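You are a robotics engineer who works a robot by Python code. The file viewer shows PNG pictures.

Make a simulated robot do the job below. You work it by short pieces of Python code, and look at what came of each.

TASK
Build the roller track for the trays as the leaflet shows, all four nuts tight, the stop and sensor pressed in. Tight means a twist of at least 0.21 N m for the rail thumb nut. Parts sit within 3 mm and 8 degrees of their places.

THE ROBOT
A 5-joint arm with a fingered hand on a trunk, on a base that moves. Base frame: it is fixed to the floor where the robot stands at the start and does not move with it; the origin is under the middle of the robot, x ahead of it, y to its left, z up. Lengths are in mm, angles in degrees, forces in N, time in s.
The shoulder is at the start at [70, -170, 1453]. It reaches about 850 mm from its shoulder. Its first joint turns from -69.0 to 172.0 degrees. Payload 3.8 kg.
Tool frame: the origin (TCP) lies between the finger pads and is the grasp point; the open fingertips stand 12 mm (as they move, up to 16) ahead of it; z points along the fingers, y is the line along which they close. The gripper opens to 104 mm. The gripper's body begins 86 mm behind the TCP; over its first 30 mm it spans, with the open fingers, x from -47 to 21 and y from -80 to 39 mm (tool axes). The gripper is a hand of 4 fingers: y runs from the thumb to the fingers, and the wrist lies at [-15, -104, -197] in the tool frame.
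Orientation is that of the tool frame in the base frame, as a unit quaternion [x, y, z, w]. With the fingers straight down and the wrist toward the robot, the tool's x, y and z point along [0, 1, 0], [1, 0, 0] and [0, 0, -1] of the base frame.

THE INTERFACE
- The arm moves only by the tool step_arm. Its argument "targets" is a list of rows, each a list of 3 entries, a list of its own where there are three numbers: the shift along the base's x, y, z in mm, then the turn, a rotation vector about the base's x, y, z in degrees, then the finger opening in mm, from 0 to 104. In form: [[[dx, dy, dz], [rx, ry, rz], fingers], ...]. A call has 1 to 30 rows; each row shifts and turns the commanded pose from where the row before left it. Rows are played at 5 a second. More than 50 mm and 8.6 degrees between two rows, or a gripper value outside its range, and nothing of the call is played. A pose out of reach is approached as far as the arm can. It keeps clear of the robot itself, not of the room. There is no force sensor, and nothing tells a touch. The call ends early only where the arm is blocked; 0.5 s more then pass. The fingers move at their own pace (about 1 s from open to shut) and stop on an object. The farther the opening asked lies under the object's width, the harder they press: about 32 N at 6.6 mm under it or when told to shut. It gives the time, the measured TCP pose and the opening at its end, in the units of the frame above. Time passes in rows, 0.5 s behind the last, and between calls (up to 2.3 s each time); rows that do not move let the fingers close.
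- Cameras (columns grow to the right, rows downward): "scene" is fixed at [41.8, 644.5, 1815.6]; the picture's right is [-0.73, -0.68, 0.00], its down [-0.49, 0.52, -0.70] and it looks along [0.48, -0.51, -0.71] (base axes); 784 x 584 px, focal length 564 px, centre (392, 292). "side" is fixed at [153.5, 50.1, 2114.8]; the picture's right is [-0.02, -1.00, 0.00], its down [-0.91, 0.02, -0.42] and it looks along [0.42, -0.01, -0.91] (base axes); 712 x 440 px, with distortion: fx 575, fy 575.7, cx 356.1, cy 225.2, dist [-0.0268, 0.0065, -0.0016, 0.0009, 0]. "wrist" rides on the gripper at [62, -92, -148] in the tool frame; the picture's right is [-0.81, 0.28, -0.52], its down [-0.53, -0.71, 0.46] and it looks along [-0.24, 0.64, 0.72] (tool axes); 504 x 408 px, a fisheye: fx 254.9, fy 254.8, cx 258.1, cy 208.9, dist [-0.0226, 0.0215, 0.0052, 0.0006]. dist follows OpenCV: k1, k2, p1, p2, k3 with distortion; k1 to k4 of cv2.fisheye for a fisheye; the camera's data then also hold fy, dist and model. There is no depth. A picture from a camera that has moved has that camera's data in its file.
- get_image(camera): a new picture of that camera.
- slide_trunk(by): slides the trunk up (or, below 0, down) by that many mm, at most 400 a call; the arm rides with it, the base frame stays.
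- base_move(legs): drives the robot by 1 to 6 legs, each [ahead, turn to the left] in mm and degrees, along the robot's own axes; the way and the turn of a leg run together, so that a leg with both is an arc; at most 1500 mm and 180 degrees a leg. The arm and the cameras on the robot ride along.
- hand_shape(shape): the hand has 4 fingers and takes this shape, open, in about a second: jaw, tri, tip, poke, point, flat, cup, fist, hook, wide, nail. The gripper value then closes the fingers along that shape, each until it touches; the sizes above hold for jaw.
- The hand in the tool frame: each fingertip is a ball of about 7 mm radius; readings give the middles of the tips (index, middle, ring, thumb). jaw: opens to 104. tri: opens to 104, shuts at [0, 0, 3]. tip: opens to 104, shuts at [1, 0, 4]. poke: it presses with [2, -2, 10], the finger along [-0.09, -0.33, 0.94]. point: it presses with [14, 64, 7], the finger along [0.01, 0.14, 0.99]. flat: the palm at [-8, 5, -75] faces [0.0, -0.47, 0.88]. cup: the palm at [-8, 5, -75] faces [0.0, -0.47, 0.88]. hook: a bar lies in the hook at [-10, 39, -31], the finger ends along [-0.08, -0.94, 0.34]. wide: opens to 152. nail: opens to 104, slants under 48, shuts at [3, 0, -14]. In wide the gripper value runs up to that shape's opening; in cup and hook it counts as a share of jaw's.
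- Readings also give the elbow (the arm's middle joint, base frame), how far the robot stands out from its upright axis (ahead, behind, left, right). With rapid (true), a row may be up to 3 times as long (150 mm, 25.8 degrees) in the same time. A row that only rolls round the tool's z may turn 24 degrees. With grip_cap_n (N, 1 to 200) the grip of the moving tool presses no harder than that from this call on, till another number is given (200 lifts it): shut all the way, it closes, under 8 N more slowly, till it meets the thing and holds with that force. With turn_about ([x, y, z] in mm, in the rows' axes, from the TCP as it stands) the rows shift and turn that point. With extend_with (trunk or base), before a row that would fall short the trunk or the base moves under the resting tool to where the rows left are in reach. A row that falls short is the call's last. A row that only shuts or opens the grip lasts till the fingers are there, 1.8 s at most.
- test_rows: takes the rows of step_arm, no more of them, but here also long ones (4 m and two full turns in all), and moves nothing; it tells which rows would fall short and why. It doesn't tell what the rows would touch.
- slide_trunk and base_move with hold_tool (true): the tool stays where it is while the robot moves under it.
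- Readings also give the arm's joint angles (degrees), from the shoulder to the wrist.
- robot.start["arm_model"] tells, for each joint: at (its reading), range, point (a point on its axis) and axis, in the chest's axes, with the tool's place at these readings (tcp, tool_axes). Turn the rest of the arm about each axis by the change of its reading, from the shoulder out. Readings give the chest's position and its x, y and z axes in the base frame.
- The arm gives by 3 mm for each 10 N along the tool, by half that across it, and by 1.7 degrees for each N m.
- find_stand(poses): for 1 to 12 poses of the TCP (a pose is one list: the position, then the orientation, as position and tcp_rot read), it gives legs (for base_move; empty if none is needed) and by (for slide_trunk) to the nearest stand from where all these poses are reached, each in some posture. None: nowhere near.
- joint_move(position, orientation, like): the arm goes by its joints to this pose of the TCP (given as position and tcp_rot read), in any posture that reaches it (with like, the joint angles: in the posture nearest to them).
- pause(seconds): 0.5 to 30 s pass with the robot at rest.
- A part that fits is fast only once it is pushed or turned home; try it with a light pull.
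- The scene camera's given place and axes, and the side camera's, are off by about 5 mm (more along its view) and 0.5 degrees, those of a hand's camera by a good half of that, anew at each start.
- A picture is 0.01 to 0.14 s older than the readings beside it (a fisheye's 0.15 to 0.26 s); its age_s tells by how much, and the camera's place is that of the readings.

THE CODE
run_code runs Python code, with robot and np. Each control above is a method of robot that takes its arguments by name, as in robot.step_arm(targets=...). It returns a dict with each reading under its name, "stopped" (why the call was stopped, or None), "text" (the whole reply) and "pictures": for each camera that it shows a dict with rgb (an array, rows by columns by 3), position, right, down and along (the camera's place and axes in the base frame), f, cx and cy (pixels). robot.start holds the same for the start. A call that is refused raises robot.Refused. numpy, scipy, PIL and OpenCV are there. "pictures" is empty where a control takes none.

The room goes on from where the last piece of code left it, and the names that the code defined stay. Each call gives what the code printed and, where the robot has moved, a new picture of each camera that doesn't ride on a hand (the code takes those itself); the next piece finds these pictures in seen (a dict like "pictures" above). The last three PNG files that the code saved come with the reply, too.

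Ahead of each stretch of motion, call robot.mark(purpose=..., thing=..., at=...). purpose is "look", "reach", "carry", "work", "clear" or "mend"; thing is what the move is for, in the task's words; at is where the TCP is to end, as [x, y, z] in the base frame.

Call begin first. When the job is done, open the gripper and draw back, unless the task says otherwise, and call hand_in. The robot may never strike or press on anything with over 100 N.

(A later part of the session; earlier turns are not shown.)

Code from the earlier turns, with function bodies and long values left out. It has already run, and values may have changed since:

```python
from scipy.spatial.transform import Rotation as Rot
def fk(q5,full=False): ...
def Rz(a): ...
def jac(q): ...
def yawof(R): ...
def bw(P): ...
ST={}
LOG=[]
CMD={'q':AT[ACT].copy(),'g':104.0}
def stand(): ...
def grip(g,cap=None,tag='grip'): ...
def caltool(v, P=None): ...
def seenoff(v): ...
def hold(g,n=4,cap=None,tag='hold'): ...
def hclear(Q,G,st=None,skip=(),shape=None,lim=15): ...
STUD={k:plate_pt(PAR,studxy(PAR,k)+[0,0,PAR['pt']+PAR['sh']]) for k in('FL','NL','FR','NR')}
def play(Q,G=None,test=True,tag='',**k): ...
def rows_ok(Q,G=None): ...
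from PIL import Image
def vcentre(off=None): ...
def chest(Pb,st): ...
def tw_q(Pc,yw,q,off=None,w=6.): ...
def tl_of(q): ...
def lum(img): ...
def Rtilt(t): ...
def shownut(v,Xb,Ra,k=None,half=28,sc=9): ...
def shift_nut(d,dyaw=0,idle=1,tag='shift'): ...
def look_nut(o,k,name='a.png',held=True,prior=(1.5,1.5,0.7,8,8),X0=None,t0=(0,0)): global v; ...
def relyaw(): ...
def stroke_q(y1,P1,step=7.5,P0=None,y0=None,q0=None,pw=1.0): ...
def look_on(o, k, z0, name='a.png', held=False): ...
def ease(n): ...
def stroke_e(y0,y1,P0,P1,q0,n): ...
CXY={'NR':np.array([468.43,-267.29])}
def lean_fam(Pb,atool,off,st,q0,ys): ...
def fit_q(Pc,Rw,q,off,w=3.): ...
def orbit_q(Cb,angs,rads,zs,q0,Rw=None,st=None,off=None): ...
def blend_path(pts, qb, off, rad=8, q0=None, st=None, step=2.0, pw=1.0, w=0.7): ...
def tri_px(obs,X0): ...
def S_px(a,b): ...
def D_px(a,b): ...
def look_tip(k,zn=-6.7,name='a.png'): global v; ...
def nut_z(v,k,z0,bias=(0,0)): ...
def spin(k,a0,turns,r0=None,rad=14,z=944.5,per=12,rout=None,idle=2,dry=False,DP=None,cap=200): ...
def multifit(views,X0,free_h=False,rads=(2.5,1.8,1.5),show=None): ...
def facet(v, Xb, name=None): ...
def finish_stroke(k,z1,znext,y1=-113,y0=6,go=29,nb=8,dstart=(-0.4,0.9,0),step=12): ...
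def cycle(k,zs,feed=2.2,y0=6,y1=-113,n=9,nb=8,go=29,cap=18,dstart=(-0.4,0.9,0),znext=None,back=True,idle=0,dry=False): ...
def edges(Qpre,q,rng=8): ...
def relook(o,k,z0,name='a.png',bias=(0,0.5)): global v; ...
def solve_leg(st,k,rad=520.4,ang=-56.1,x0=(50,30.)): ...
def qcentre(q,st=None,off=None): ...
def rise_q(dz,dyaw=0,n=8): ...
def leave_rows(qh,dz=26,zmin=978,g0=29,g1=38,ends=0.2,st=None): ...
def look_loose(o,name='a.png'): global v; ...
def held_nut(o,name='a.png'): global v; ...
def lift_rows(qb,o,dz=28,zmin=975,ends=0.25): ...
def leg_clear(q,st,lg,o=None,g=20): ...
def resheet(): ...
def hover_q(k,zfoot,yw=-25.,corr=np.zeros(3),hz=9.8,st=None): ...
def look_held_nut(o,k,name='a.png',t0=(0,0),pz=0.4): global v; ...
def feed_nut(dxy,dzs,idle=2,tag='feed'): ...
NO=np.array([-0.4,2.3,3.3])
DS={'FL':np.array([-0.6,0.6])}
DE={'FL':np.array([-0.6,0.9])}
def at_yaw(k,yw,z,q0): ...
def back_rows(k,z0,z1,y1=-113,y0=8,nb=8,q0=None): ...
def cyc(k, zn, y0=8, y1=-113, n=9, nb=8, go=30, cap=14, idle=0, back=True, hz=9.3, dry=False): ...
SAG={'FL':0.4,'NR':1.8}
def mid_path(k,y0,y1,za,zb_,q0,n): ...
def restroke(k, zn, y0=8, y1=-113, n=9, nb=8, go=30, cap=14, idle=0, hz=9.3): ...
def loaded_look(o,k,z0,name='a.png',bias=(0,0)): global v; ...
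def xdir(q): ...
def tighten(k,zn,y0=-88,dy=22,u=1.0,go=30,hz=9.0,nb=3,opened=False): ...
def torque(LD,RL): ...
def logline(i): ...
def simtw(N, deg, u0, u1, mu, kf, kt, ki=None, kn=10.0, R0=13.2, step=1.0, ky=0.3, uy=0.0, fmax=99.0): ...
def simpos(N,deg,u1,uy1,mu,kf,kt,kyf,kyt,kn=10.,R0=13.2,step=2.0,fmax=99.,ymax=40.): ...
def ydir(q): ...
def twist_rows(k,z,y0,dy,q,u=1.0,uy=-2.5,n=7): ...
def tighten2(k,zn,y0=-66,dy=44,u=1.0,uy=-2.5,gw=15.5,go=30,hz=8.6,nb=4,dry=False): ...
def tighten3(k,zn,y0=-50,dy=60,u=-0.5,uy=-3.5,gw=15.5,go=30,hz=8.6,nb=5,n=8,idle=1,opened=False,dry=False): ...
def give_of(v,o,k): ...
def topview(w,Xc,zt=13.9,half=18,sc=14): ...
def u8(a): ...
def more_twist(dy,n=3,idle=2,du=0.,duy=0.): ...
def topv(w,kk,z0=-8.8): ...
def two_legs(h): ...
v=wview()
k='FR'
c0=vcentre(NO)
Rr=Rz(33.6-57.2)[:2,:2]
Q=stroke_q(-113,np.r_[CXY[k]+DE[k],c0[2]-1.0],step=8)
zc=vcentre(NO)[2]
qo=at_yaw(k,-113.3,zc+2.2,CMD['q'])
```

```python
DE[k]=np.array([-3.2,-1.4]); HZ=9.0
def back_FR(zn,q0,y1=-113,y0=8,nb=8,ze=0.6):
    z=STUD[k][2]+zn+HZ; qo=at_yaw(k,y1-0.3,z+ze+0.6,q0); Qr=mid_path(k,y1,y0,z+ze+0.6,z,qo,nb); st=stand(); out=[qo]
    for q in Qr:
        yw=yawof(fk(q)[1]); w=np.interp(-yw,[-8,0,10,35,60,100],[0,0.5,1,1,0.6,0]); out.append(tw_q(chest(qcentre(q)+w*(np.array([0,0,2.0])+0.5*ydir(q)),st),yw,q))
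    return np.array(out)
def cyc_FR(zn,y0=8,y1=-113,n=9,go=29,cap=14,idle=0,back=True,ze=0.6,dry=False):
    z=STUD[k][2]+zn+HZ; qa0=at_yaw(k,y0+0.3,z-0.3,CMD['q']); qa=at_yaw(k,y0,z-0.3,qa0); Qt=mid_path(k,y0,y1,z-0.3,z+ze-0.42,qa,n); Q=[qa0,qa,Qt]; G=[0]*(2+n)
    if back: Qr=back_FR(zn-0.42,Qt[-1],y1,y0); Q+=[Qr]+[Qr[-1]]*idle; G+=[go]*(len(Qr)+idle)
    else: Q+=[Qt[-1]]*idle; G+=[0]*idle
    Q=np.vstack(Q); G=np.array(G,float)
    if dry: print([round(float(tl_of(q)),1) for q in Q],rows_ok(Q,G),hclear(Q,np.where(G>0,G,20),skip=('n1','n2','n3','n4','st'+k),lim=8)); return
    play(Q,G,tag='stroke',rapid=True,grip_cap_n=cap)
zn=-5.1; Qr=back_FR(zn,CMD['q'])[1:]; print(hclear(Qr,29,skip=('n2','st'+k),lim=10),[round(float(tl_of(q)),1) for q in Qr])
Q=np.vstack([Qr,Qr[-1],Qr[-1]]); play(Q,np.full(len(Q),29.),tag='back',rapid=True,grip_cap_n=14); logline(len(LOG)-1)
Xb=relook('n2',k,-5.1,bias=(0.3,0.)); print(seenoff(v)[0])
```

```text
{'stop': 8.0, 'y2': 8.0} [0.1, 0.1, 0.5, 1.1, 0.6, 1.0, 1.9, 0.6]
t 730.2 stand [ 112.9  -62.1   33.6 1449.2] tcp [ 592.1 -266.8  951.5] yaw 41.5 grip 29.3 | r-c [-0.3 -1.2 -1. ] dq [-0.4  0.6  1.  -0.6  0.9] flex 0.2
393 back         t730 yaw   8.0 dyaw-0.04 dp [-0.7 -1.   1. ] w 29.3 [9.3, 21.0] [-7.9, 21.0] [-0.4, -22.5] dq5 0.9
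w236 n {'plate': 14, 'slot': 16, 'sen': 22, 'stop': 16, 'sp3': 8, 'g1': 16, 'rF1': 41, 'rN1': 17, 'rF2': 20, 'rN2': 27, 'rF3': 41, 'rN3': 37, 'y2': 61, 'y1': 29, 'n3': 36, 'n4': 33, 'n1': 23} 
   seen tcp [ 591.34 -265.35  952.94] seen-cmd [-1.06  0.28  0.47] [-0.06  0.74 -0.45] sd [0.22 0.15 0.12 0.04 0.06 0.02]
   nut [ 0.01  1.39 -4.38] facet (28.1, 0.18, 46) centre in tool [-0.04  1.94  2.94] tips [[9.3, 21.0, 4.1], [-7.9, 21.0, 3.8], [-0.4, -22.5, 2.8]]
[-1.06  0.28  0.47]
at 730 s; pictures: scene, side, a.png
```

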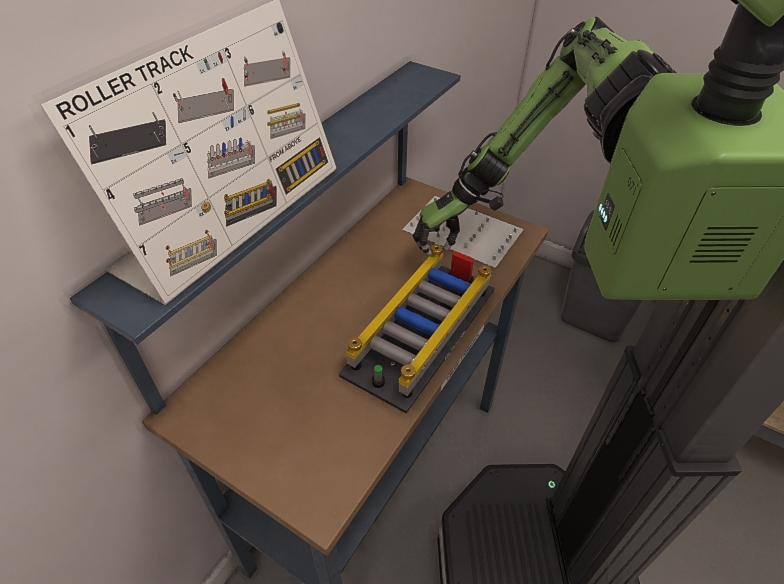

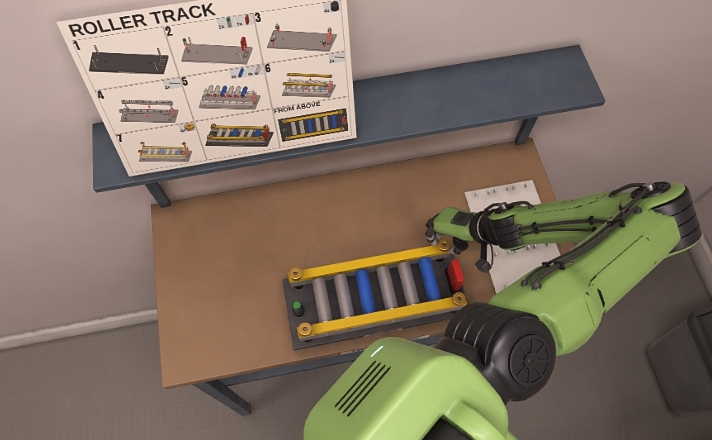

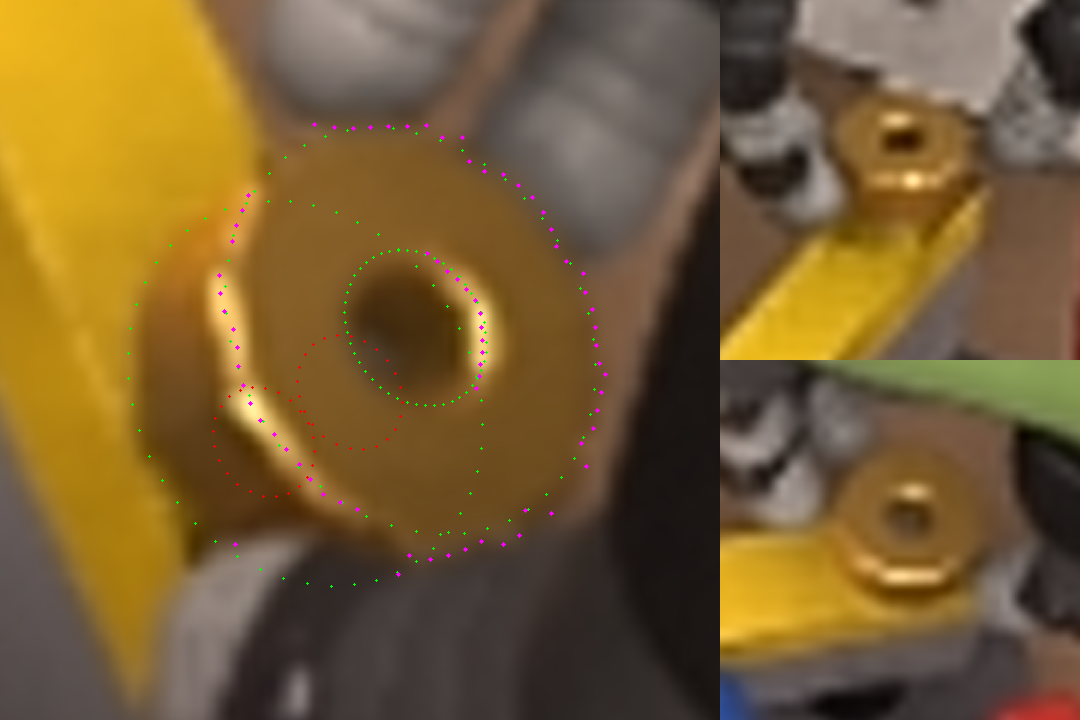

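```python
cyc_FR(zn,dry=True)
for i in range(4):
    cyc_FR(zn,idle=2 if i==3 else 0); zn-=0.42; logline(len(LOG)-1)
Xb=relook('n2',k,zn,bias=(0.3,0.))
```

```text
[0.5, 0.5, 1.4, 1.0, 0.2, 0.9, 0.7, 0.1, 0.3, 0.1, 0.7, 0.7, 0.0, 0.2, 0.5, 1.1, 0.6, 1.0, 1.8, 0.5] every row is in reach {'stop': 7.7, 'y2': 7.1}
t 734.8 stand [ 112.9  -62.1   33.6 1449.2] tcp [ 593.2 -265.5  952.4] yaw 41.3 grip 27.0 | r-c [0.8 0.1 0.4] dq [-0.5  1.   1.3 -1.3  1.5] flex -0.2
394 stroke       t735 yaw   8.0 dyaw-0.30 dp [-0.4  0.7 -0.4] w 27.0 [7.8, 20.4] [-8.2, 19.9] [0.2, -21.7] dq5 1.5
t 739.3 stand [ 112.9  -62.1   33.6 1449.2] tcp [ 592.4 -266.3  952.6] yaw 41.4 grip 26.8 | r-c [-0.  -0.6  1. ] dq [-0.4  0.7  1.  -0.9  1.1] flex 0.3
395 stroke       t739 yaw   8.0 dyaw-0.18 dp [-0.4 -0.4 -1. ] w 26.8 [9.3, 19.1] [-9.8, 19.3] [-1.8, -20.3] dq5 1.1
t 743.9 stand [ 112.9  -62.1   33.6 1449.2] tcp [ 592.7 -265.8  952.5] yaw 41.4 grip 28.8 | r-c [ 0.3 -0.2  1.3] dq [-0.5  1.   1.  -0.8  1.4] flex -0.3
396 stroke       t744 yaw   8.0 dyaw-0.18 dp [-0.3  0.1 -1.3] w 28.8 [8.6, 21.1] [-8.6, 20.8] [0.3, -22.0] dq5 1.4
t 748.7 stand [ 112.9  -62.1   33.6 1449.2] tcp [ 593.1 -266.1  952.4] yaw 41.3 grip 28.8 | r-c [ 0.7 -0.4  1.6] dq [-0.4  1.1  1.1 -1.   1.5] flex 0.0
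397 stroke       t749 yaw   8.0 dyaw-0.29 dp [-0.8  0.3 -1.6] w 28.8 [7.8, 20.6] [-8.7, 22.6] [0.3, -22.0] dq5 1.5
w237 n {'plate': 15, 'slot': 16, 'sen': 22, 'stop': 18, 'sp3': 9, 'g1': 17, 'rF1': 40, 'rN1': 18, 'rF2': 20, 'rN2': 27, 'rF3': 39, 'rN3': 39, 'y2': 63, 'y1': 29, 'n3': 35, 'n4': 37, 'n1': 19} 
   seen tcp [ 592.47 -265.36  952.34] seen-cmd [0.1  0.28 1.59] [-0.14  0.71 -0.15] sd [0.21 0.14 0.12 0.04 0.06 0.02]
   nut [-0.49  1.   -5.58] facet (3.5, 0.14, 50) centre in tool [0.76 0.44 3.58] tips [[7.8, 20.6, 3.3], [-8.7, 22.6, 4.3], [0.3, -22.0, 2.6]]
at 749 s; pictures: scene, side, a.png
```

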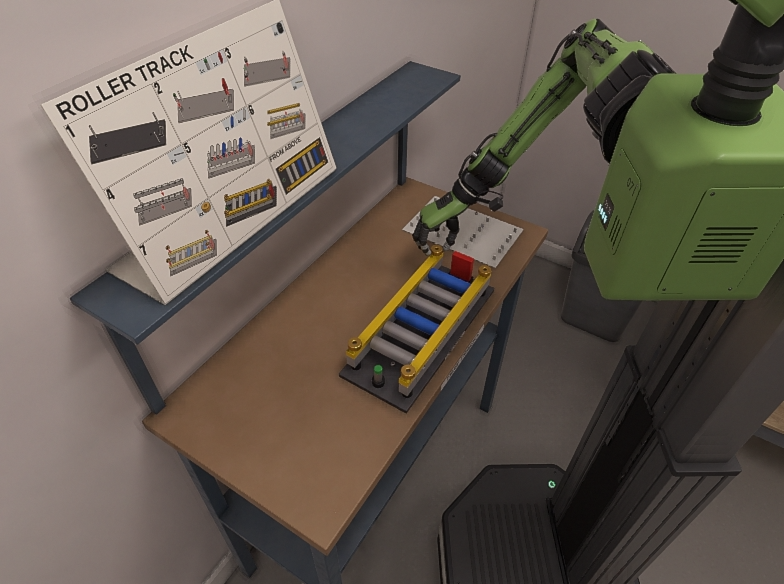

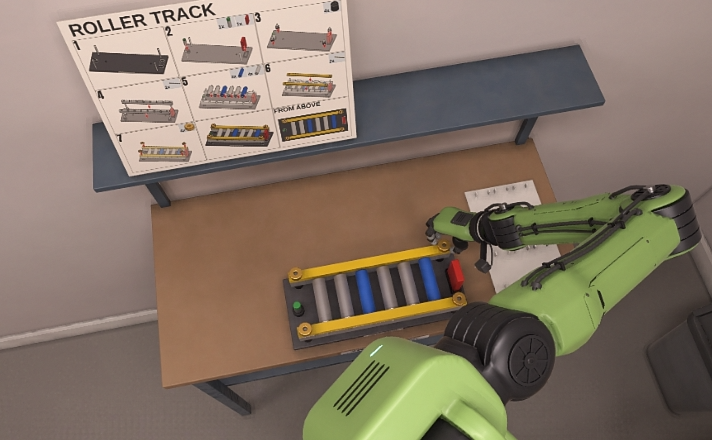

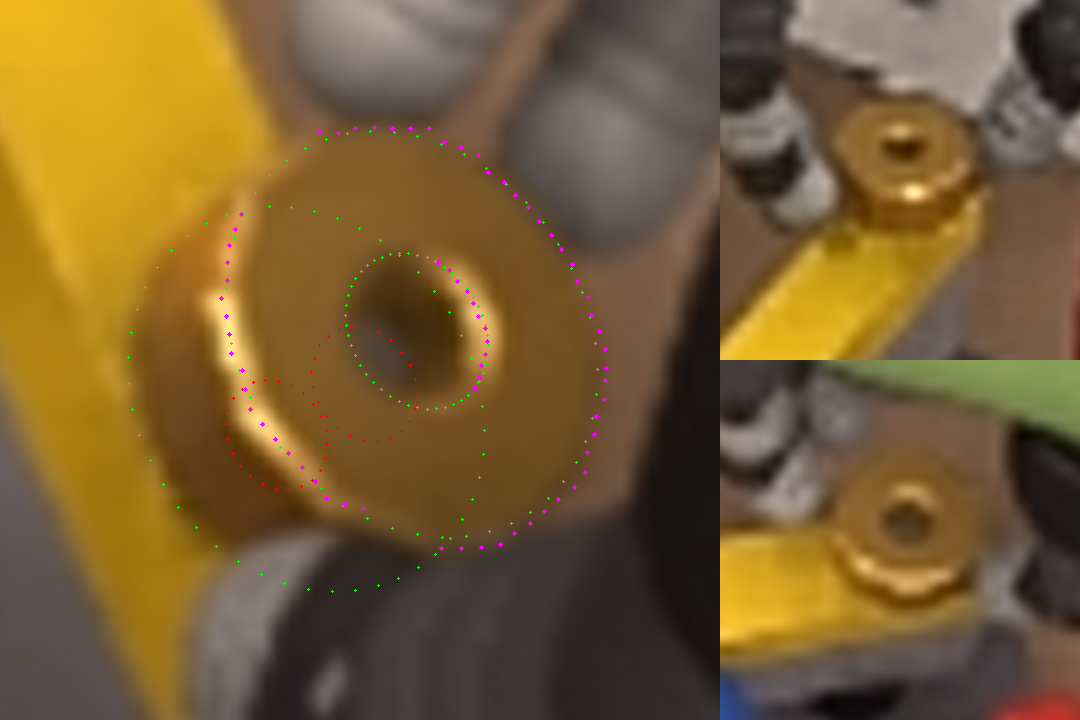

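```python
for i in range(5):
    cyc_FR(zn,idle=2 if i==4 else 0); zn-=0.42; logline(len(LOG)-1)
Xb=relook('n2',k,zn,bias=(0.,0.5)); print(zn)
```

```text
t 753.3 stand [ 112.9  -62.1   33.6 1449.2] tcp [ 592.8 -265.4  952.5] yaw 41.4 grip 27.6 | r-c [0.5 0.2 2.2] dq [-0.5  1.2  1.2 -1.1  1.6] flex 0.0
398 stroke       t753 yaw   8.0 dyaw-0.18 dp [-0.1  0.5 -2.2] w 27.6 [8.5, 22.7] [-8.7, 22.6] [0.3, -22.0] dq5 1.6
t 757.9 stand [ 112.9  -62.1   33.6 1449.2] tcp [ 592.7 -267.4  950.8] yaw 41.4 grip 29.8 | r-c [ 0.3 -1.8  0.9] dq [-0.4  0.9  1.  -1.1  1.2] flex 0.1
399 stroke       t758 yaw   8.0 dyaw-0.18 dp [-1.5 -0.9 -0.9] w 29.8 [9.5, 22.4] [-8.7, 22.6] [-0.2, -23.0] dq5 1.2
t 762.3 stand [ 112.9  -62.1   33.6 1449.2] tcp [ 592.7 -267.   950.5] yaw 41.2 grip 29.1 | r-c [ 0.4 -1.4  1. ] dq [-0.5  0.9  1.1 -1.2  1.2] flex -0.0
400 stroke       t762 yaw   8.0 dyaw-0.39 dp [-1.3 -0.6 -1. ] w 29.1 [9.4, 19.8] [-9.3, 20.3] [-2.0, -21.4] dq5 1.2
t 766.8 stand [ 112.9  -62.1   33.6 1449.2] tcp [ 593.9 -267.5  949.9] yaw 41.5 grip 30.1 | r-c [ 1.5 -1.8  0.8] dq [-0.4  0.9  0.8 -0.6  1. ] flex 0.2
401 stroke       t767 yaw   8.0 dyaw-0.03 dp [-2.4 -0.  -0.8] w 30.1 [9.0, 21.9] [-9.1, 20.6] [-0.4, -22.6] dq5 1.0
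t 771.7 stand [ 112.9  -62.1   33.6 1449.2] tcp [ 593.6 -268.1  949.2] yaw 41.3 grip 30.0 | r-c [ 1.3 -2.5  0.6] dq [-0.3  0.7  0.9 -0.9  1. ] flex -0.0
402 stroke       t772 yaw   8.0 dyaw-0.28 dp [-2.7 -0.6 -0.6] w 30.0 [8.4, 20.9] [-9.1, 20.6] [-1.3, -22.1] dq5 1.0
w238 n {'plate': 26, 'slot': 7, 'sen': 21, 'stop': 18, 'sp3': 7, 'g1': 15, 'rF1': 40, 'rN1': 18, 'rF2': 19, 'rN2': 26, 'rF3': 39, 'rN3': 38, 'y2': 62, 'y1': 29, 'n3': 36, 'n4': 32, 'n1': 13} 
   seen tcp [ 593.48 -266.65  949.62] seen-cmd [ 1.15 -0.98  1.  ] [-0.16  0.61 -0.18] sd [0.2  0.14 0.11 0.04 0.06 0.02]
   nut [-0.12  1.14 -7.91] facet (14.1, 0.18, 51) centre in tool [2.27 0.86 3.2 ] tips [[8.4, 20.9, 2.1], [-9.1, 20.6, 2.9], [-1.3, -22.1, 3.4]]
-8.879999999999999
at 772 s; pictures: scene, side, a.png
```

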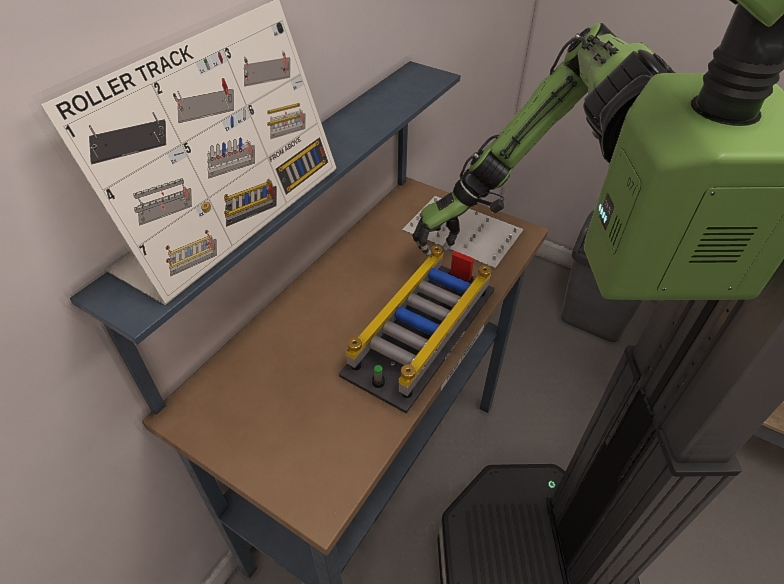

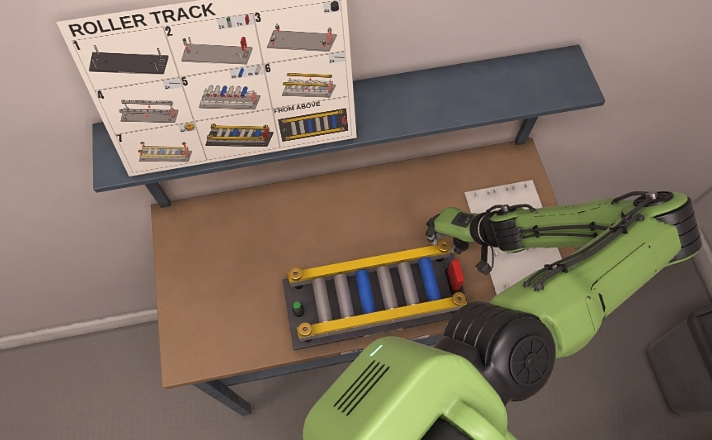

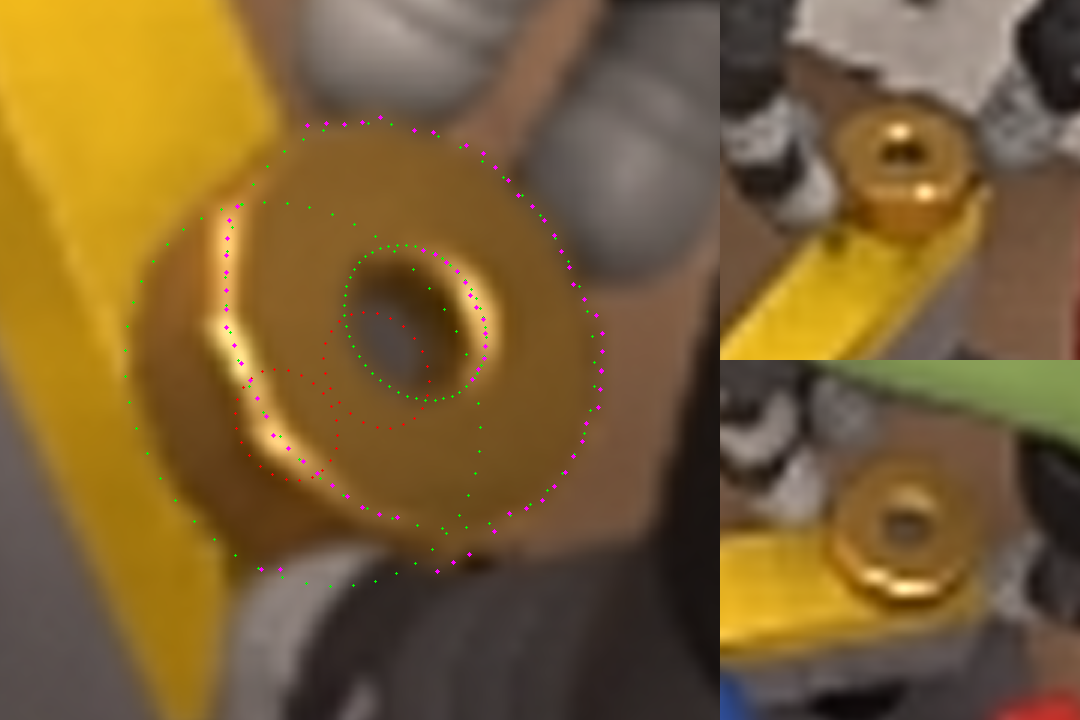

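```python
DS[k]=DS[k]+[-1.2,1.4]
cyc_FR(zn,y1=-97,n=8,back=False,idle=2); logline(len(LOG)-1)
A_=loaded_look('n2',k,-9.0,bias=(0.1,0.))
Image.fromarray(np.hstack([topv(w,'FR') for w in ('w238',v)])).save('a.png')
```

```text
t 774.6 stand [ 112.9  -62.1   33.6 1449.2] tcp [ 587.8 -268.3  948.8] yaw -64.2 grip 17.0 | r-c [-4.4 -4.   0.5] dq [-0.6 -0.2  0.9 -0.7  0.9] flex 1.4
403 stroke       t775 yaw -97.0 dyaw-0.75 dp [-5.8  1.6 -0.5] w 17.0 [9.5, 16.9] [-8.9, 12.1] [-5.3, -16.5] dq5 0.9
w239 n {'plate': 19, 'slot': 33, 'stop': 24, 'sp4': 5, 'g2': 7, 'rF1': 32, 'rF3': 6, 'rN3': 19, 'y2': 12, 'y1': 10, 'n4': 39} 
   seen tcp [ 589.06 -267.86  947.6 ] seen-cmd [-3.19 -3.59 -0.69] [ 0.21  0.01 -0.66] sd [0.28 0.25 0.21 0.08 0.07 0.05]
   nut [ 0.24  0.12 -9.06] (24.0, 0.26, 48) centre in tool [ 4.61 -0.49  2.33]
at 775 s; pictures: scene, side, a.png
```

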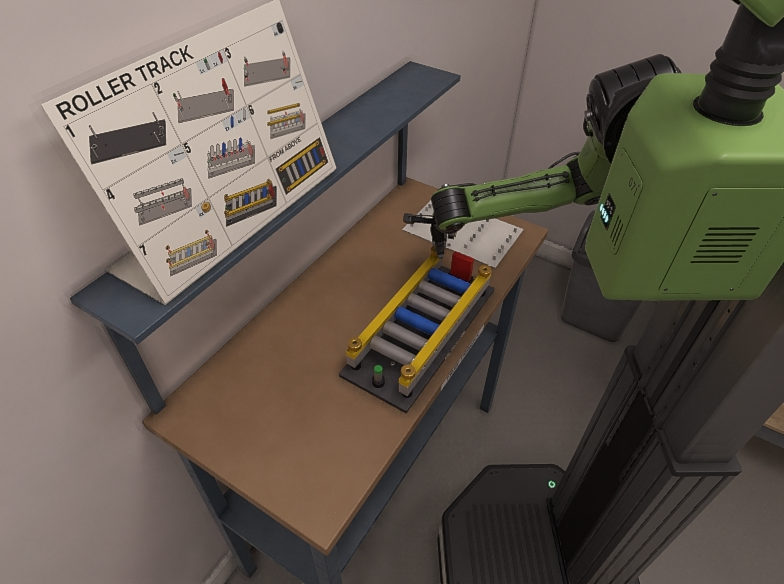

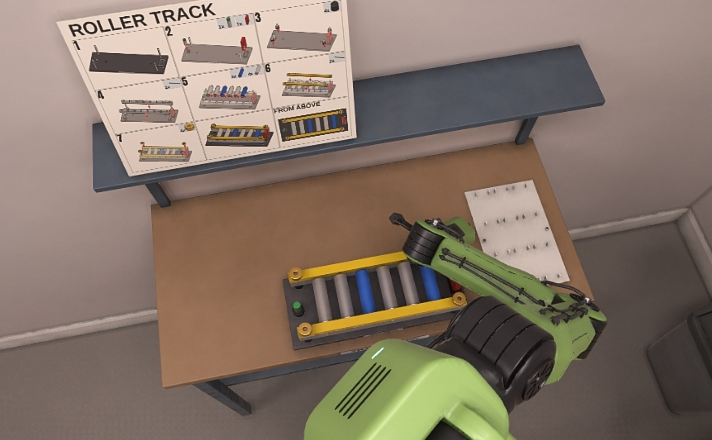

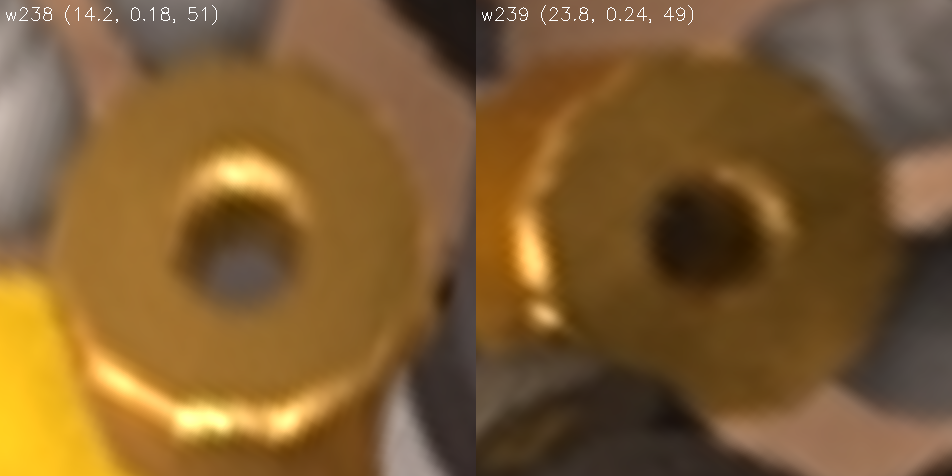

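```python
def tighten4(k,zn,y0=-65,dy=45,u=-0.5,uy=-2.5,gw=15.5,go=31,hz=9.6,nb=3,n=7,idle=1,npre=2):
    z=STUD[k][2]+zn+hz; qo=at_yaw(k,relyaw()-0.3,z+0.3,CMD['q']); Qr=mid_path(k,relyaw(),y0+0.3,z+0.3,z,qo,nb); qa=at_yaw(k,y0,z,Qr[-1]); Qt=twist_rows(k,z,y0,dy,qa,u,uy,n)
    Q=np.vstack([qo]*npre+[Qr,qa,qa,qa,Qt]+[Qt[-1]]*idle); G=np.r_[np.full(npre+nb,float(go)),np.full(3+len(Qt)+idle,float(gw))]
    print(hclear(Q,G,skip=('n1','n2','n3','n4','st'+k),lim=10))
    play(Q,G,tag='tighten',rapid=True,grip_cap_n=200); print('   tips',[ST['fingertips'][i] for i in (0,1,3)])
tighten4(k,-9.0); logline(len(LOG)-1)
A_=loaded_look('n2',k,-9.0,bias=(0.1,0.)); va=v
Image.fromarray(np.hstack([topv(w,'FR') for w in ('w239',v)])).save('a.png')
```

```text
{'y2': 3.9}
t 778.3 stand [ 112.9  -62.1   33.6 1449.2] tcp [ 596.4 -262.4  949.8] yaw -76.2 grip 19.1 | r-c [ 5.5 -0.3  1.3] dq [ 0.1 -0.   0.8 -0.2  0.1] flex -1.4
   tips [[8.3, 12.7, 2.4], [-10.0, 18.7, 3.7], [1.3, -16.2, 1.9]]
404 tighten      t778 yaw-110.0 dyaw 0.24 dp [ 5.3  1.5 -1.3] w 19.1 [8.3, 12.7] [-10.0, 18.7] [1.3, -16.2] dq5 0.1
w240 n {'slot': 18, 'stop': 24, 'sp3': 5, 'sp4': 7, 'g1': 16, 'g2': 8, 'rF1': 28, 'rN3': 18, 'y2': 31, 'y1': 16, 'n4': 40} 
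   seen tcp [ 597.54 -261.78  949.63] seen-cmd [6.63 0.41 1.09] [ 0.49 -0.51  0.25] sd [0.34 0.29 0.24 0.08 0.08 0.07]
   nut [ 0.59 -0.11 -8.9 ] (26.3, 0.3, 17) centre in tool [-5.04  2.75  4.11]
at 778 s; pictures: scene, side, a.png
```

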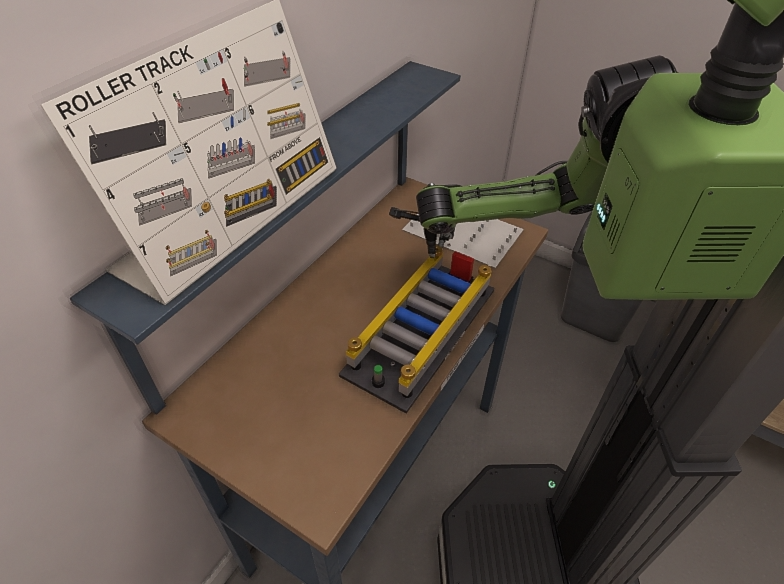

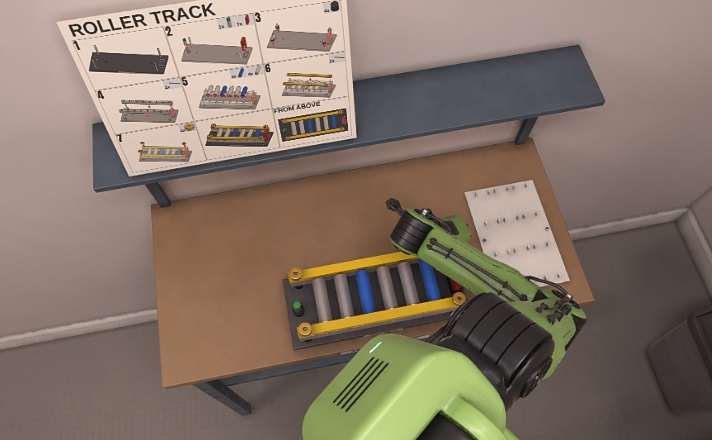

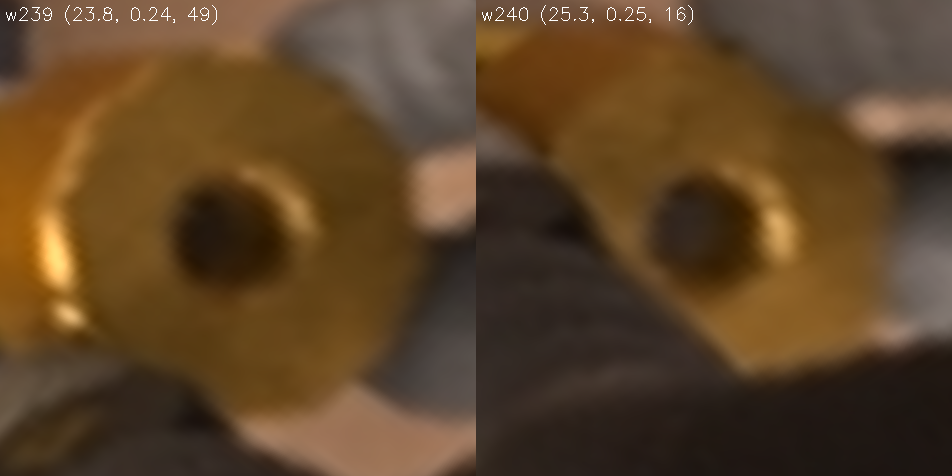

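```python
robot.mark(purpose='clear',thing='rail thumb nut',at=bw(np.r_[STUD[k][:2],949.]).round(1).tolist())
grip(34); logline(len(LOG)-1)
RL=loaded_look('n2',k,-9.0,bias=(0.1,0.)); torque(A_,RL); vr=v
Image.fromarray(np.hstack([topv(w,'FR') for w in ('w238','w239',v)])).save('a.png')
```

```text
t 779.8 stand [ 113.1  -62.    33.6 1449.2] tcp [ 591.2 -264.1  949.5] yaw -76.6 grip 35.6 | r-c [ 0.3 -1.9  1. ] dq [-0.  -0.2  0.9 -0.6  0.4] flex 0.1
tips [[8.5, 24.3, 3.4], [-8.8, 24.0, 4.0], [-24.9, -7.0, -56.2], [0.2, -24.9, 2.9]]
405 grip         t780 yaw-110.0 dyaw-0.21 dp [-0.4  2.1 -1. ] w 35.6 [8.5, 24.3] [-8.8, 24.0] [0.2, -24.9] dq5 0.4
w241 n {'slot': 8, 'stop': 16, 'sp3': 5, 'sp4': 9, 'g1': 16, 'g2': 9, 'rF1': 29, 'rN3': 18, 'y2': 18, 'y1': 16, 'n4': 42} 
   seen tcp [ 592.43 -262.89  948.73] seen-cmd [ 1.52 -0.71  0.19] [ 0.31 -0.18 -0.1 ] sd [0.32 0.3  0.24 0.09 0.08 0.06]
   nut [ 0.42 -0.26 -9.1 ] (16.3, 0.04, 37) centre in tool [0.03 2.99 3.47]
give [5.11 1.12 0.9 ] yaw 0.35 tilt [ 0.18 -0.33] -> torque 0.11 Nm
at 780 s; pictures: scene, side, a.png
```

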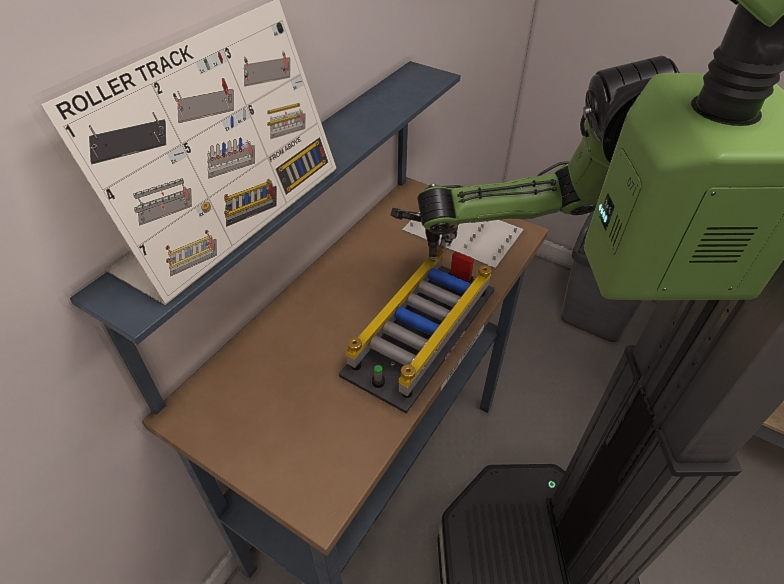

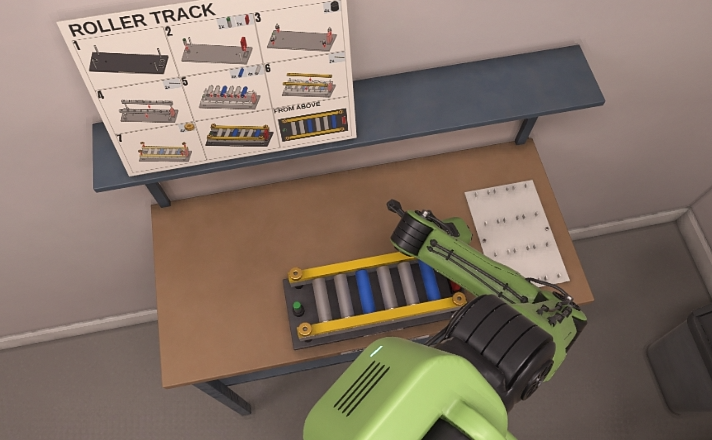

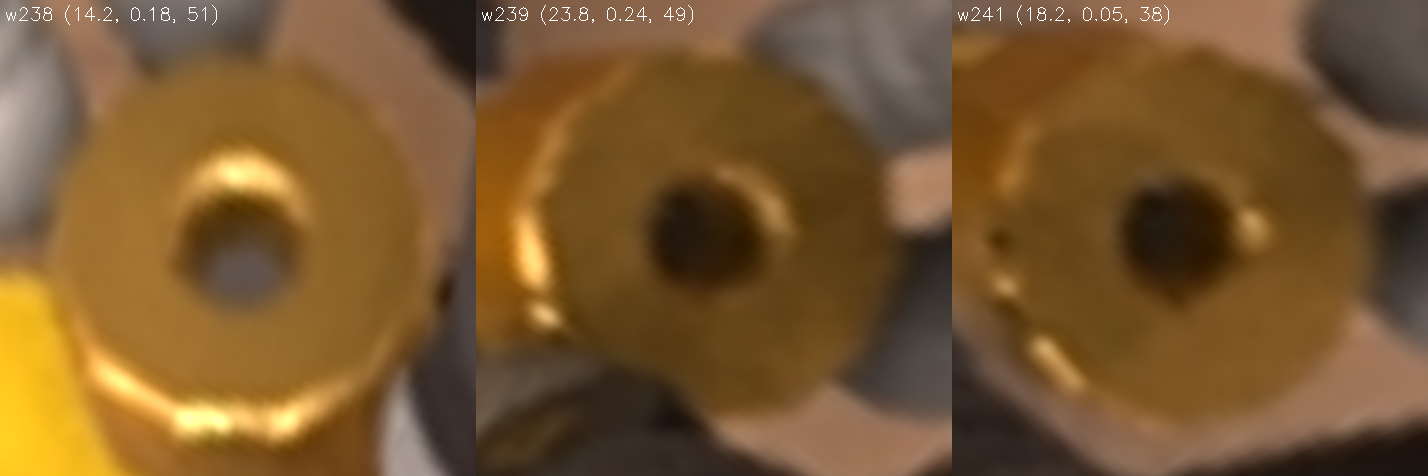

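```python
robot.mark(purpose='work',thing='rail thumb nut',at=bw(np.r_[STUD[k][:2],948.]).round(1).tolist())
tighten4(k,-9.0,y0=-92,dy=18,u=-0.5,uy=-2.5,nb=2,n=3,idle=2,npre=0,go=31,hz=9.2); logline(len(LOG)-1)
A_=loaded_look('n2',k,-9.0,bias=(0.1,0.)); va=v; torque(A_,RL)
```

```text
{'y2': 3.5}
t 782.2 stand [ 113.1  -62.    33.6 1449.2] tcp [ 595.2 -263.6  949.7] yaw -76.5 grip 21.0 | r-c [ 4.3 -1.4  1.6] dq [ 0.1 -0.   0.7 -0.2  0.4] flex -0.9
   tips [[9.4, 14.7, 3.1], [-9.6, 18.8, 2.9], [-1.3, -17.3, 2.4]]
406 tighten      t782 yaw-110.0 dyaw-0.10 dp [ 3.8  2.4 -1.6] w 21.0 [9.4, 14.7] [-9.6, 18.8] [-1.3, -17.3] dq5 0.4
w242 n {'slot': 17, 'stop': 24, 'sp3': 4, 'sp4': 9, 'g1': 16, 'g2': 9, 'rF1': 28, 'rN3': 18, 'y2': 31, 'y1': 16, 'n4': 42} 
   seen tcp [ 596.58 -262.15  949.85] seen-cmd [5.67 0.04 1.71] [ 0.52 -0.7   0.02] sd [0.34 0.29 0.24 0.08 0.08 0.07]
   nut [ 0.75 -0.05 -8.58] (26.0, 0.21, 26) centre in tool [-3.86  2.62  4.02]
give [4.15 0.74 1.52] yaw 0.12 tilt [ 0.2  -0.52] -> torque -0.01 Nm
at 782 s; pictures: scene, side, a.png
```

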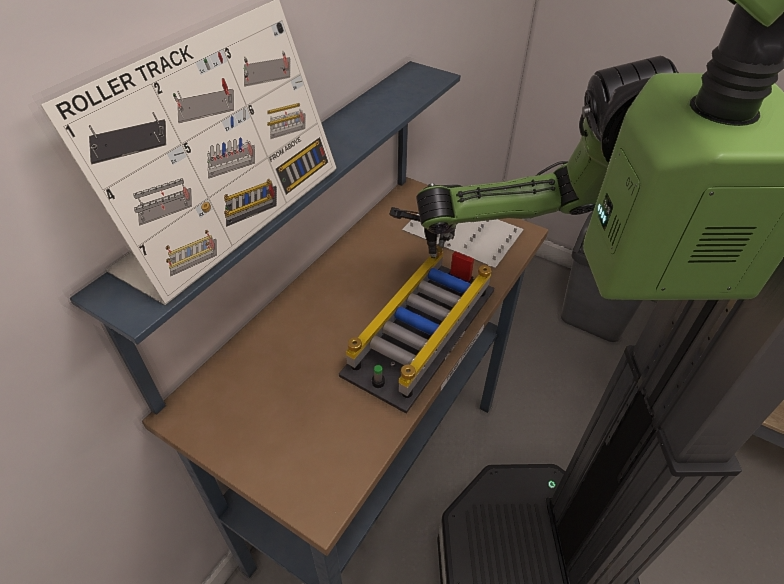

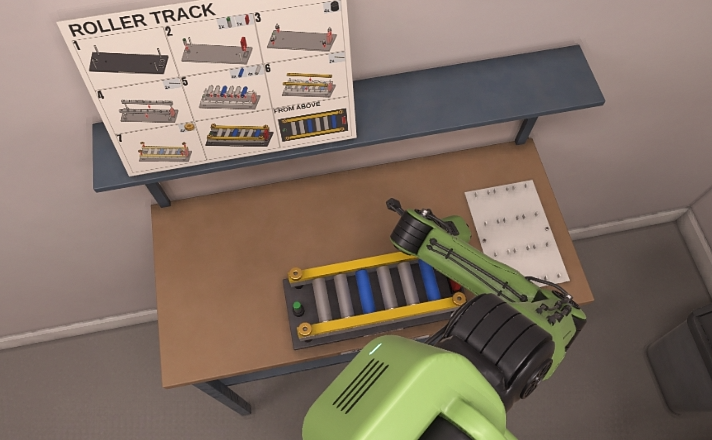

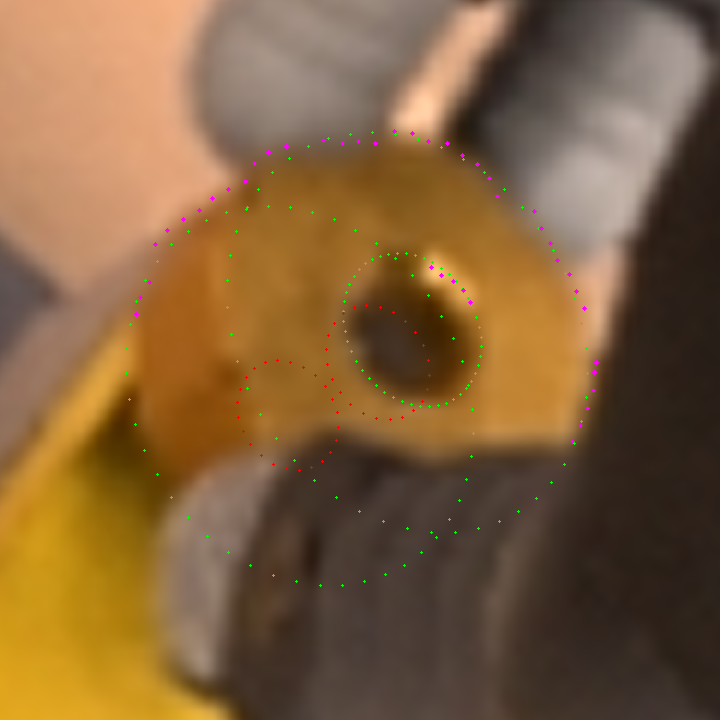

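```python
def jointpart(i,j):
    qa,qb=LOG[i][1]['q'],LOG[j][1]['q']; pa,Ra=fk(qa); pb,Rb=fk(qb)
    return Rb.T@(pa-pb), Rb.T@np.degrees(Rot.from_matrix(Ra@Rb.T).as_rotvec())
def readpart(i,j):
    a,b=LOG[i][1],LOG[j][1]; Ra=Rot.from_quat(a['tcp_rot']).as_matrix(); Rb=Rot.from_quat(b['tcp_rot']).as_matrix()
    return Rb.T@(np.array(a['position'])-b['position']), Rb.T@np.degrees(Rot.from_matrix(Ra@Rb.T).as_rotvec())
def campart(wa,wb):
    pa,Ra=caltool(wa); pb,Rb=caltool(wb); return Rb.T@(pa-pb), Rb.T@np.degrees(Rot.from_matrix(Ra@Rb.T).as_rotvec())
for nm,i,j,wa,wb in (('NR309',309,311,None,None),('FL338',338,340,'w198','w199'),('FL344',344,346,'w200','w201'),('FL351',351,352,'w204','w205'),('FL353',353,355,'w206','w208'),('FL354',354,355,'w207','w208'),('NL378',378,379,'w222','w223'),('NL380',380,381,'w224','w225'),('FR404',404,405,'w240','w241'),('FR406',406,405,'w242','w241')):
    jp,jr=jointpart(i,j); rp,rr=readpart(i,j); print(nm,'joints',jp.round(1),jr.round(2),'| read',rp.round(1),rr.round(2),end=' ')
    if wa: cp,cr=campart(wa,wb); print('| cam',cp.round(1),cr.round(2),end='')
    print()
q=CMD['q']; p,R,Jp,Jr=jac(q); print((R.T@Jp).round(2),(R.T@Jr).round(2))
```

```text
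NR309 joints [ 2.9 -0.6  0.2] [ 0.02  0.45 -0.74] | read [ 4.7 -1.4 -0.6] [ 0.04  0.33 -0.8 ] 
FL338 joints [-5.8  1.   1. ] [-0.2  -0.64 -0.13] | read [-7.6  1.3 -0.5] [-0.28 -0.5   0.  ] | cam [-8.3  1.4  0.7] [-0.28 -0.46  0.05]
FL344 joints [-1.2  0.8  0.5] [-0.07 -0.09 -0.27] | read [-1.8 -0.9 -1. ] [-0.1  -0.05 -0.26] | cam [-1.   0.6  0.2] [-0.1  -0.05 -0.05]
FL351 joints [ 2.5  1.3 -1.6] [-0.15  0.22 -0.35] | read [3.  1.  0.2] [-0.14  0.31 -0.26] | cam [ 3.8  1.2 -0.5] [-0.02  0.16 -0.36]
FL353 joints [ 4.9  1.3 -1.5] [-0.09  0.43 -0.3 ] | read [5.8 0.6 1.2] [ 0.02  0.25 -0.41] | cam [ 6.2  2.  -0.1] [ 0.04  0.11 -0.52]
FL354 joints [ 4.2  0.8 -1.1] [-0.04  0.38 -0.14] | read [5.9 0.2 0.9] [ 0.06  0.15 -0.26] | cam [ 6.5  1.9 -0. ] [ 0.08  0.27 -0.23]
NL378 joints [ 0.1  1.1 -1.2] [-0.17 -0.09 -0.32] | read [ 0.6  2.9 -0.3] [-0.2  -0.11 -0.26] | cam [-0.5  1.8 -1.7] [-0.16 -0.13 -0.16]
NL380 joints [ 1.6  1.1 -0.3] [-0.07  0.04 -0.54] | read [0.7 0.6 1.2] [-0.07  0.08 -0.67] | cam [2.2 1.3 0.2] [ 0.04 -0.08 -0.68]
FR404 joints [ 2.5  0.7 -0.6] [-0.02  0.2  -0.46] | read [ 5.4 -0.4 -0.3] [-0.05  0.22 -0.45] | cam [ 5.2  0.1 -0.9] [ 0.1   0.36 -0.35]
FR406 joints [ 2.4  1.2 -0.3] [-0.06  0.3  -0.16] | read [ 4.   0.4 -0.2] [-0.07  0.34 -0.11] | cam [ 4.2  0.2 -1.1] [ 0.09  0.56 -0.12]
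[[ 8.22  3.66  2.6   3.5   0.62]
 [-3.    6.63 -4.19 -1.58  0.21]
 [-3.79 -4.43 -3.57  0.57 -0.16]] [[ 0.34 -0.91  0.42  0.42 -0.  ]
 [ 0.94  0.33  0.73  0.73  0.6 ]
 [-0.   -0.26 -0.55 -0.55  0.8 ]]
at 782 s; pictures: none, as the robot has not moved
```

```python
def wrench(dp,dr,q,nutc):
    p,R,Jp,Jr=jac(q); J=np.vstack([R.T@Jp,(R.T@Jr)*np.pi/180*1000])     # mm and mrad per degree
    w=np.linalg.svd(J)[0][:,-1]                                            # wrench (N, N m) that moves no joint
    W0=np.r_[np.array([6.7,6.7,3.3])*dp,np.array(dr)/1.7]; r=np.array(nutc)/1000
    M=lambda W: W[3:]-np.cross(r,W[:3])
    lam=-(M(W0)[:2]@M(w)[:2])/(M(w)[:2]@M(w)[:2]); W=W0+lam*w
    return W[:3].round(0),M(W).round(2),M(W0).round(2),(w/np.abs(w[3:]).max()).round(2)
for nm,i,j,wa,wb,c in (('NR309',309,311,None,None,(-3.4,1.5,3)),('FL338',338,340,'w198','w199',(7.5,-0.7,3)),('FL344',344,346,'w200','w201',(-1.6,0,3)),('FL351',351,352,'w204','w205',(-5.4,1.6,3)),('FL353',353,355,'w206','w208',(-8.1,1.4,3)),('FL354',354,355,'w207','w208',(-8.1,1.4,3)),('NL378',378,379,'w222','w223',(-2,1.5,3)),('NL380',380,381,'w224','w225',(-3.3,1.1,3)),('FR404',404,405,'w240','w241',(-5.5,0.9,3)),('FR406',406,405,'w242','w241',(-3.5,1.2,3))):
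    parts=[jointpart(i,j),readpart(i,j)]+([campart(wa,wb)] if wa else [])
    dp=np.mean([x[0] for x in parts],0); dr=np.mean([x[1] for x in parts],0); print(nm,*wrench(dp,dr,LOG[i][1]['q'],c))
```

```text
NR309 [26. -7. -1.] [ 0.    0.15 -0.44] [-0.    0.15 -0.44] [-0.22 -1.34  0.72 -1.    0.03  0.02]
FL338 [-49.   8.   1.] [-0.03 -0.17 -0.03] [-0.12 -0.16 -0.04] [ 0.23 -1.95  1.16 -1.    0.15 -0.08]
FL344 [-9.  1. -0.] [-0.   -0.02 -0.11] [-0.05 -0.01 -0.11] [ 0.23 -1.95  1.17 -1.    0.16 -0.09]
FL351 [21.  8. -2.] [ 0.01  0.08 -0.11] [-0.03  0.08 -0.11] [ 0.25 -1.94  1.16 -1.    0.15 -0.08]
FL353 [38.  9. -0.] [ 0.01  0.05 -0.12] [ 0.02  0.05 -0.12] [ 0.24 -1.94  1.16 -1.    0.15 -0.08]
FL354 [37.  6. -0.] [ 0.01  0.05 -0.02] [ 0.04  0.05 -0.02] [ 0.23 -1.94  1.16 -1.    0.16 -0.09]
NL378 [ 1. 13. -4.] [-0.02 -0.07 -0.11] [-0.06 -0.06 -0.12] [-0.01  2.02 -1.    1.   -0.26  0.16]
NL380 [10.  7.  1.] [-0.   -0.03 -0.34] [ 0.   -0.03 -0.34] [ 0.29 -1.91  1.17 -1.    0.13 -0.07]
FR404 [29.  1. -2.] [ 0.01  0.08 -0.22] [ 0.01  0.08 -0.22] [ 0.24 -1.95  1.17 -1.    0.15 -0.08]
FR406 [24.  4. -2.] [ 0.02  0.17 -0.03] [ 0.01  0.17 -0.04] [ 0.23 -1.96  1.17 -1.    0.16 -0.08]
at 782 s; pictures: none, as the robot has not moved
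```

```python
hold(0,4,cap=200); logline(len(LOG)-1)
Q=more_twist(6,n=3,idle=2,du=-3.2,duy=0.)
play(Q,tag='tighten'); logline(len(LOG)-1); iL=len(LOG)-1
A_=loaded_look('n2',k,-9.0,bias=(0.1,0.)); va=v
print(A_[0],A_[1],RL[0],RL[1]); torque(A_,RL)
```

```text
t 783.1 stand [ 113.1  -62.    33.6 1449.2] tcp [ 595.  -264.3  949.5] yaw -76.6 grip 19.7 | r-c [ 4.1 -2.1  1.4] dq [ 0.1 -0.   0.7 -0.3  0.4] flex -0.5
tips [[9.6, 14.6, 2.9], [-6.0, 18.3, 3.1], [-24.9, -4.4, -65.6], [0.7, -17.0, 1.5]]
407 hold         t783 yaw-110.0 dyaw-0.21 dp [ 3.4  3.  -1.4] w 19.7 [9.6, 14.6] [-6.0, 18.3] [0.7, -17.0] dq5 0.4
tilt [0.1, 0.3, 0.5] {'y2': 3.3}
t 784.2 stand [ 113.1  -62.    33.6 1449.2] tcp [ 593.7 -262.7  949.8] yaw -81.9 grip 19.6 | r-c [ 5.5 -0.2  1.7] dq [ 0.  -0.   1.   0.   0.1] flex -1.4
408 tighten      t784 yaw-116.0 dyaw 0.53 dp [ 5.5  0.9 -1.7] w 19.6 [10.3, 14.9] [-15.1, 15.0] [1.1, -15.0] dq5 0.1
w243 n {'slot': 10, 'stop': 17, 'sp3': 3, 'sp4': 8, 'g1': 16, 'g2': 10, 'rF1': 29, 'rN3': 19, 'y2': 27, 'y1': 19, 'n4': 39} 
   seen tcp [ 595.18 -261.88  948.76] seen-cmd [6.95 0.61 0.64] [ 0.55 -0.7   0.61] sd [0.33 0.3  0.25 0.08 0.08 0.07]
   nut [ 0.67 -0.07 -9.02] (17.8, 0.23, 27) centre in tool [-2.32  3.41  3.41]
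[6.95 0.61 0.64] [ 0.55 -0.7   0.61] [ 1.52 -0.71  0.19] [ 0.31 -0.18 -0.1 ]
give [5.43 1.32 0.45] yaw 0.71 tilt [ 0.24 -0.52] -> torque 0.30 Nm
at 784 s; pictures: scene, side, a.png
```

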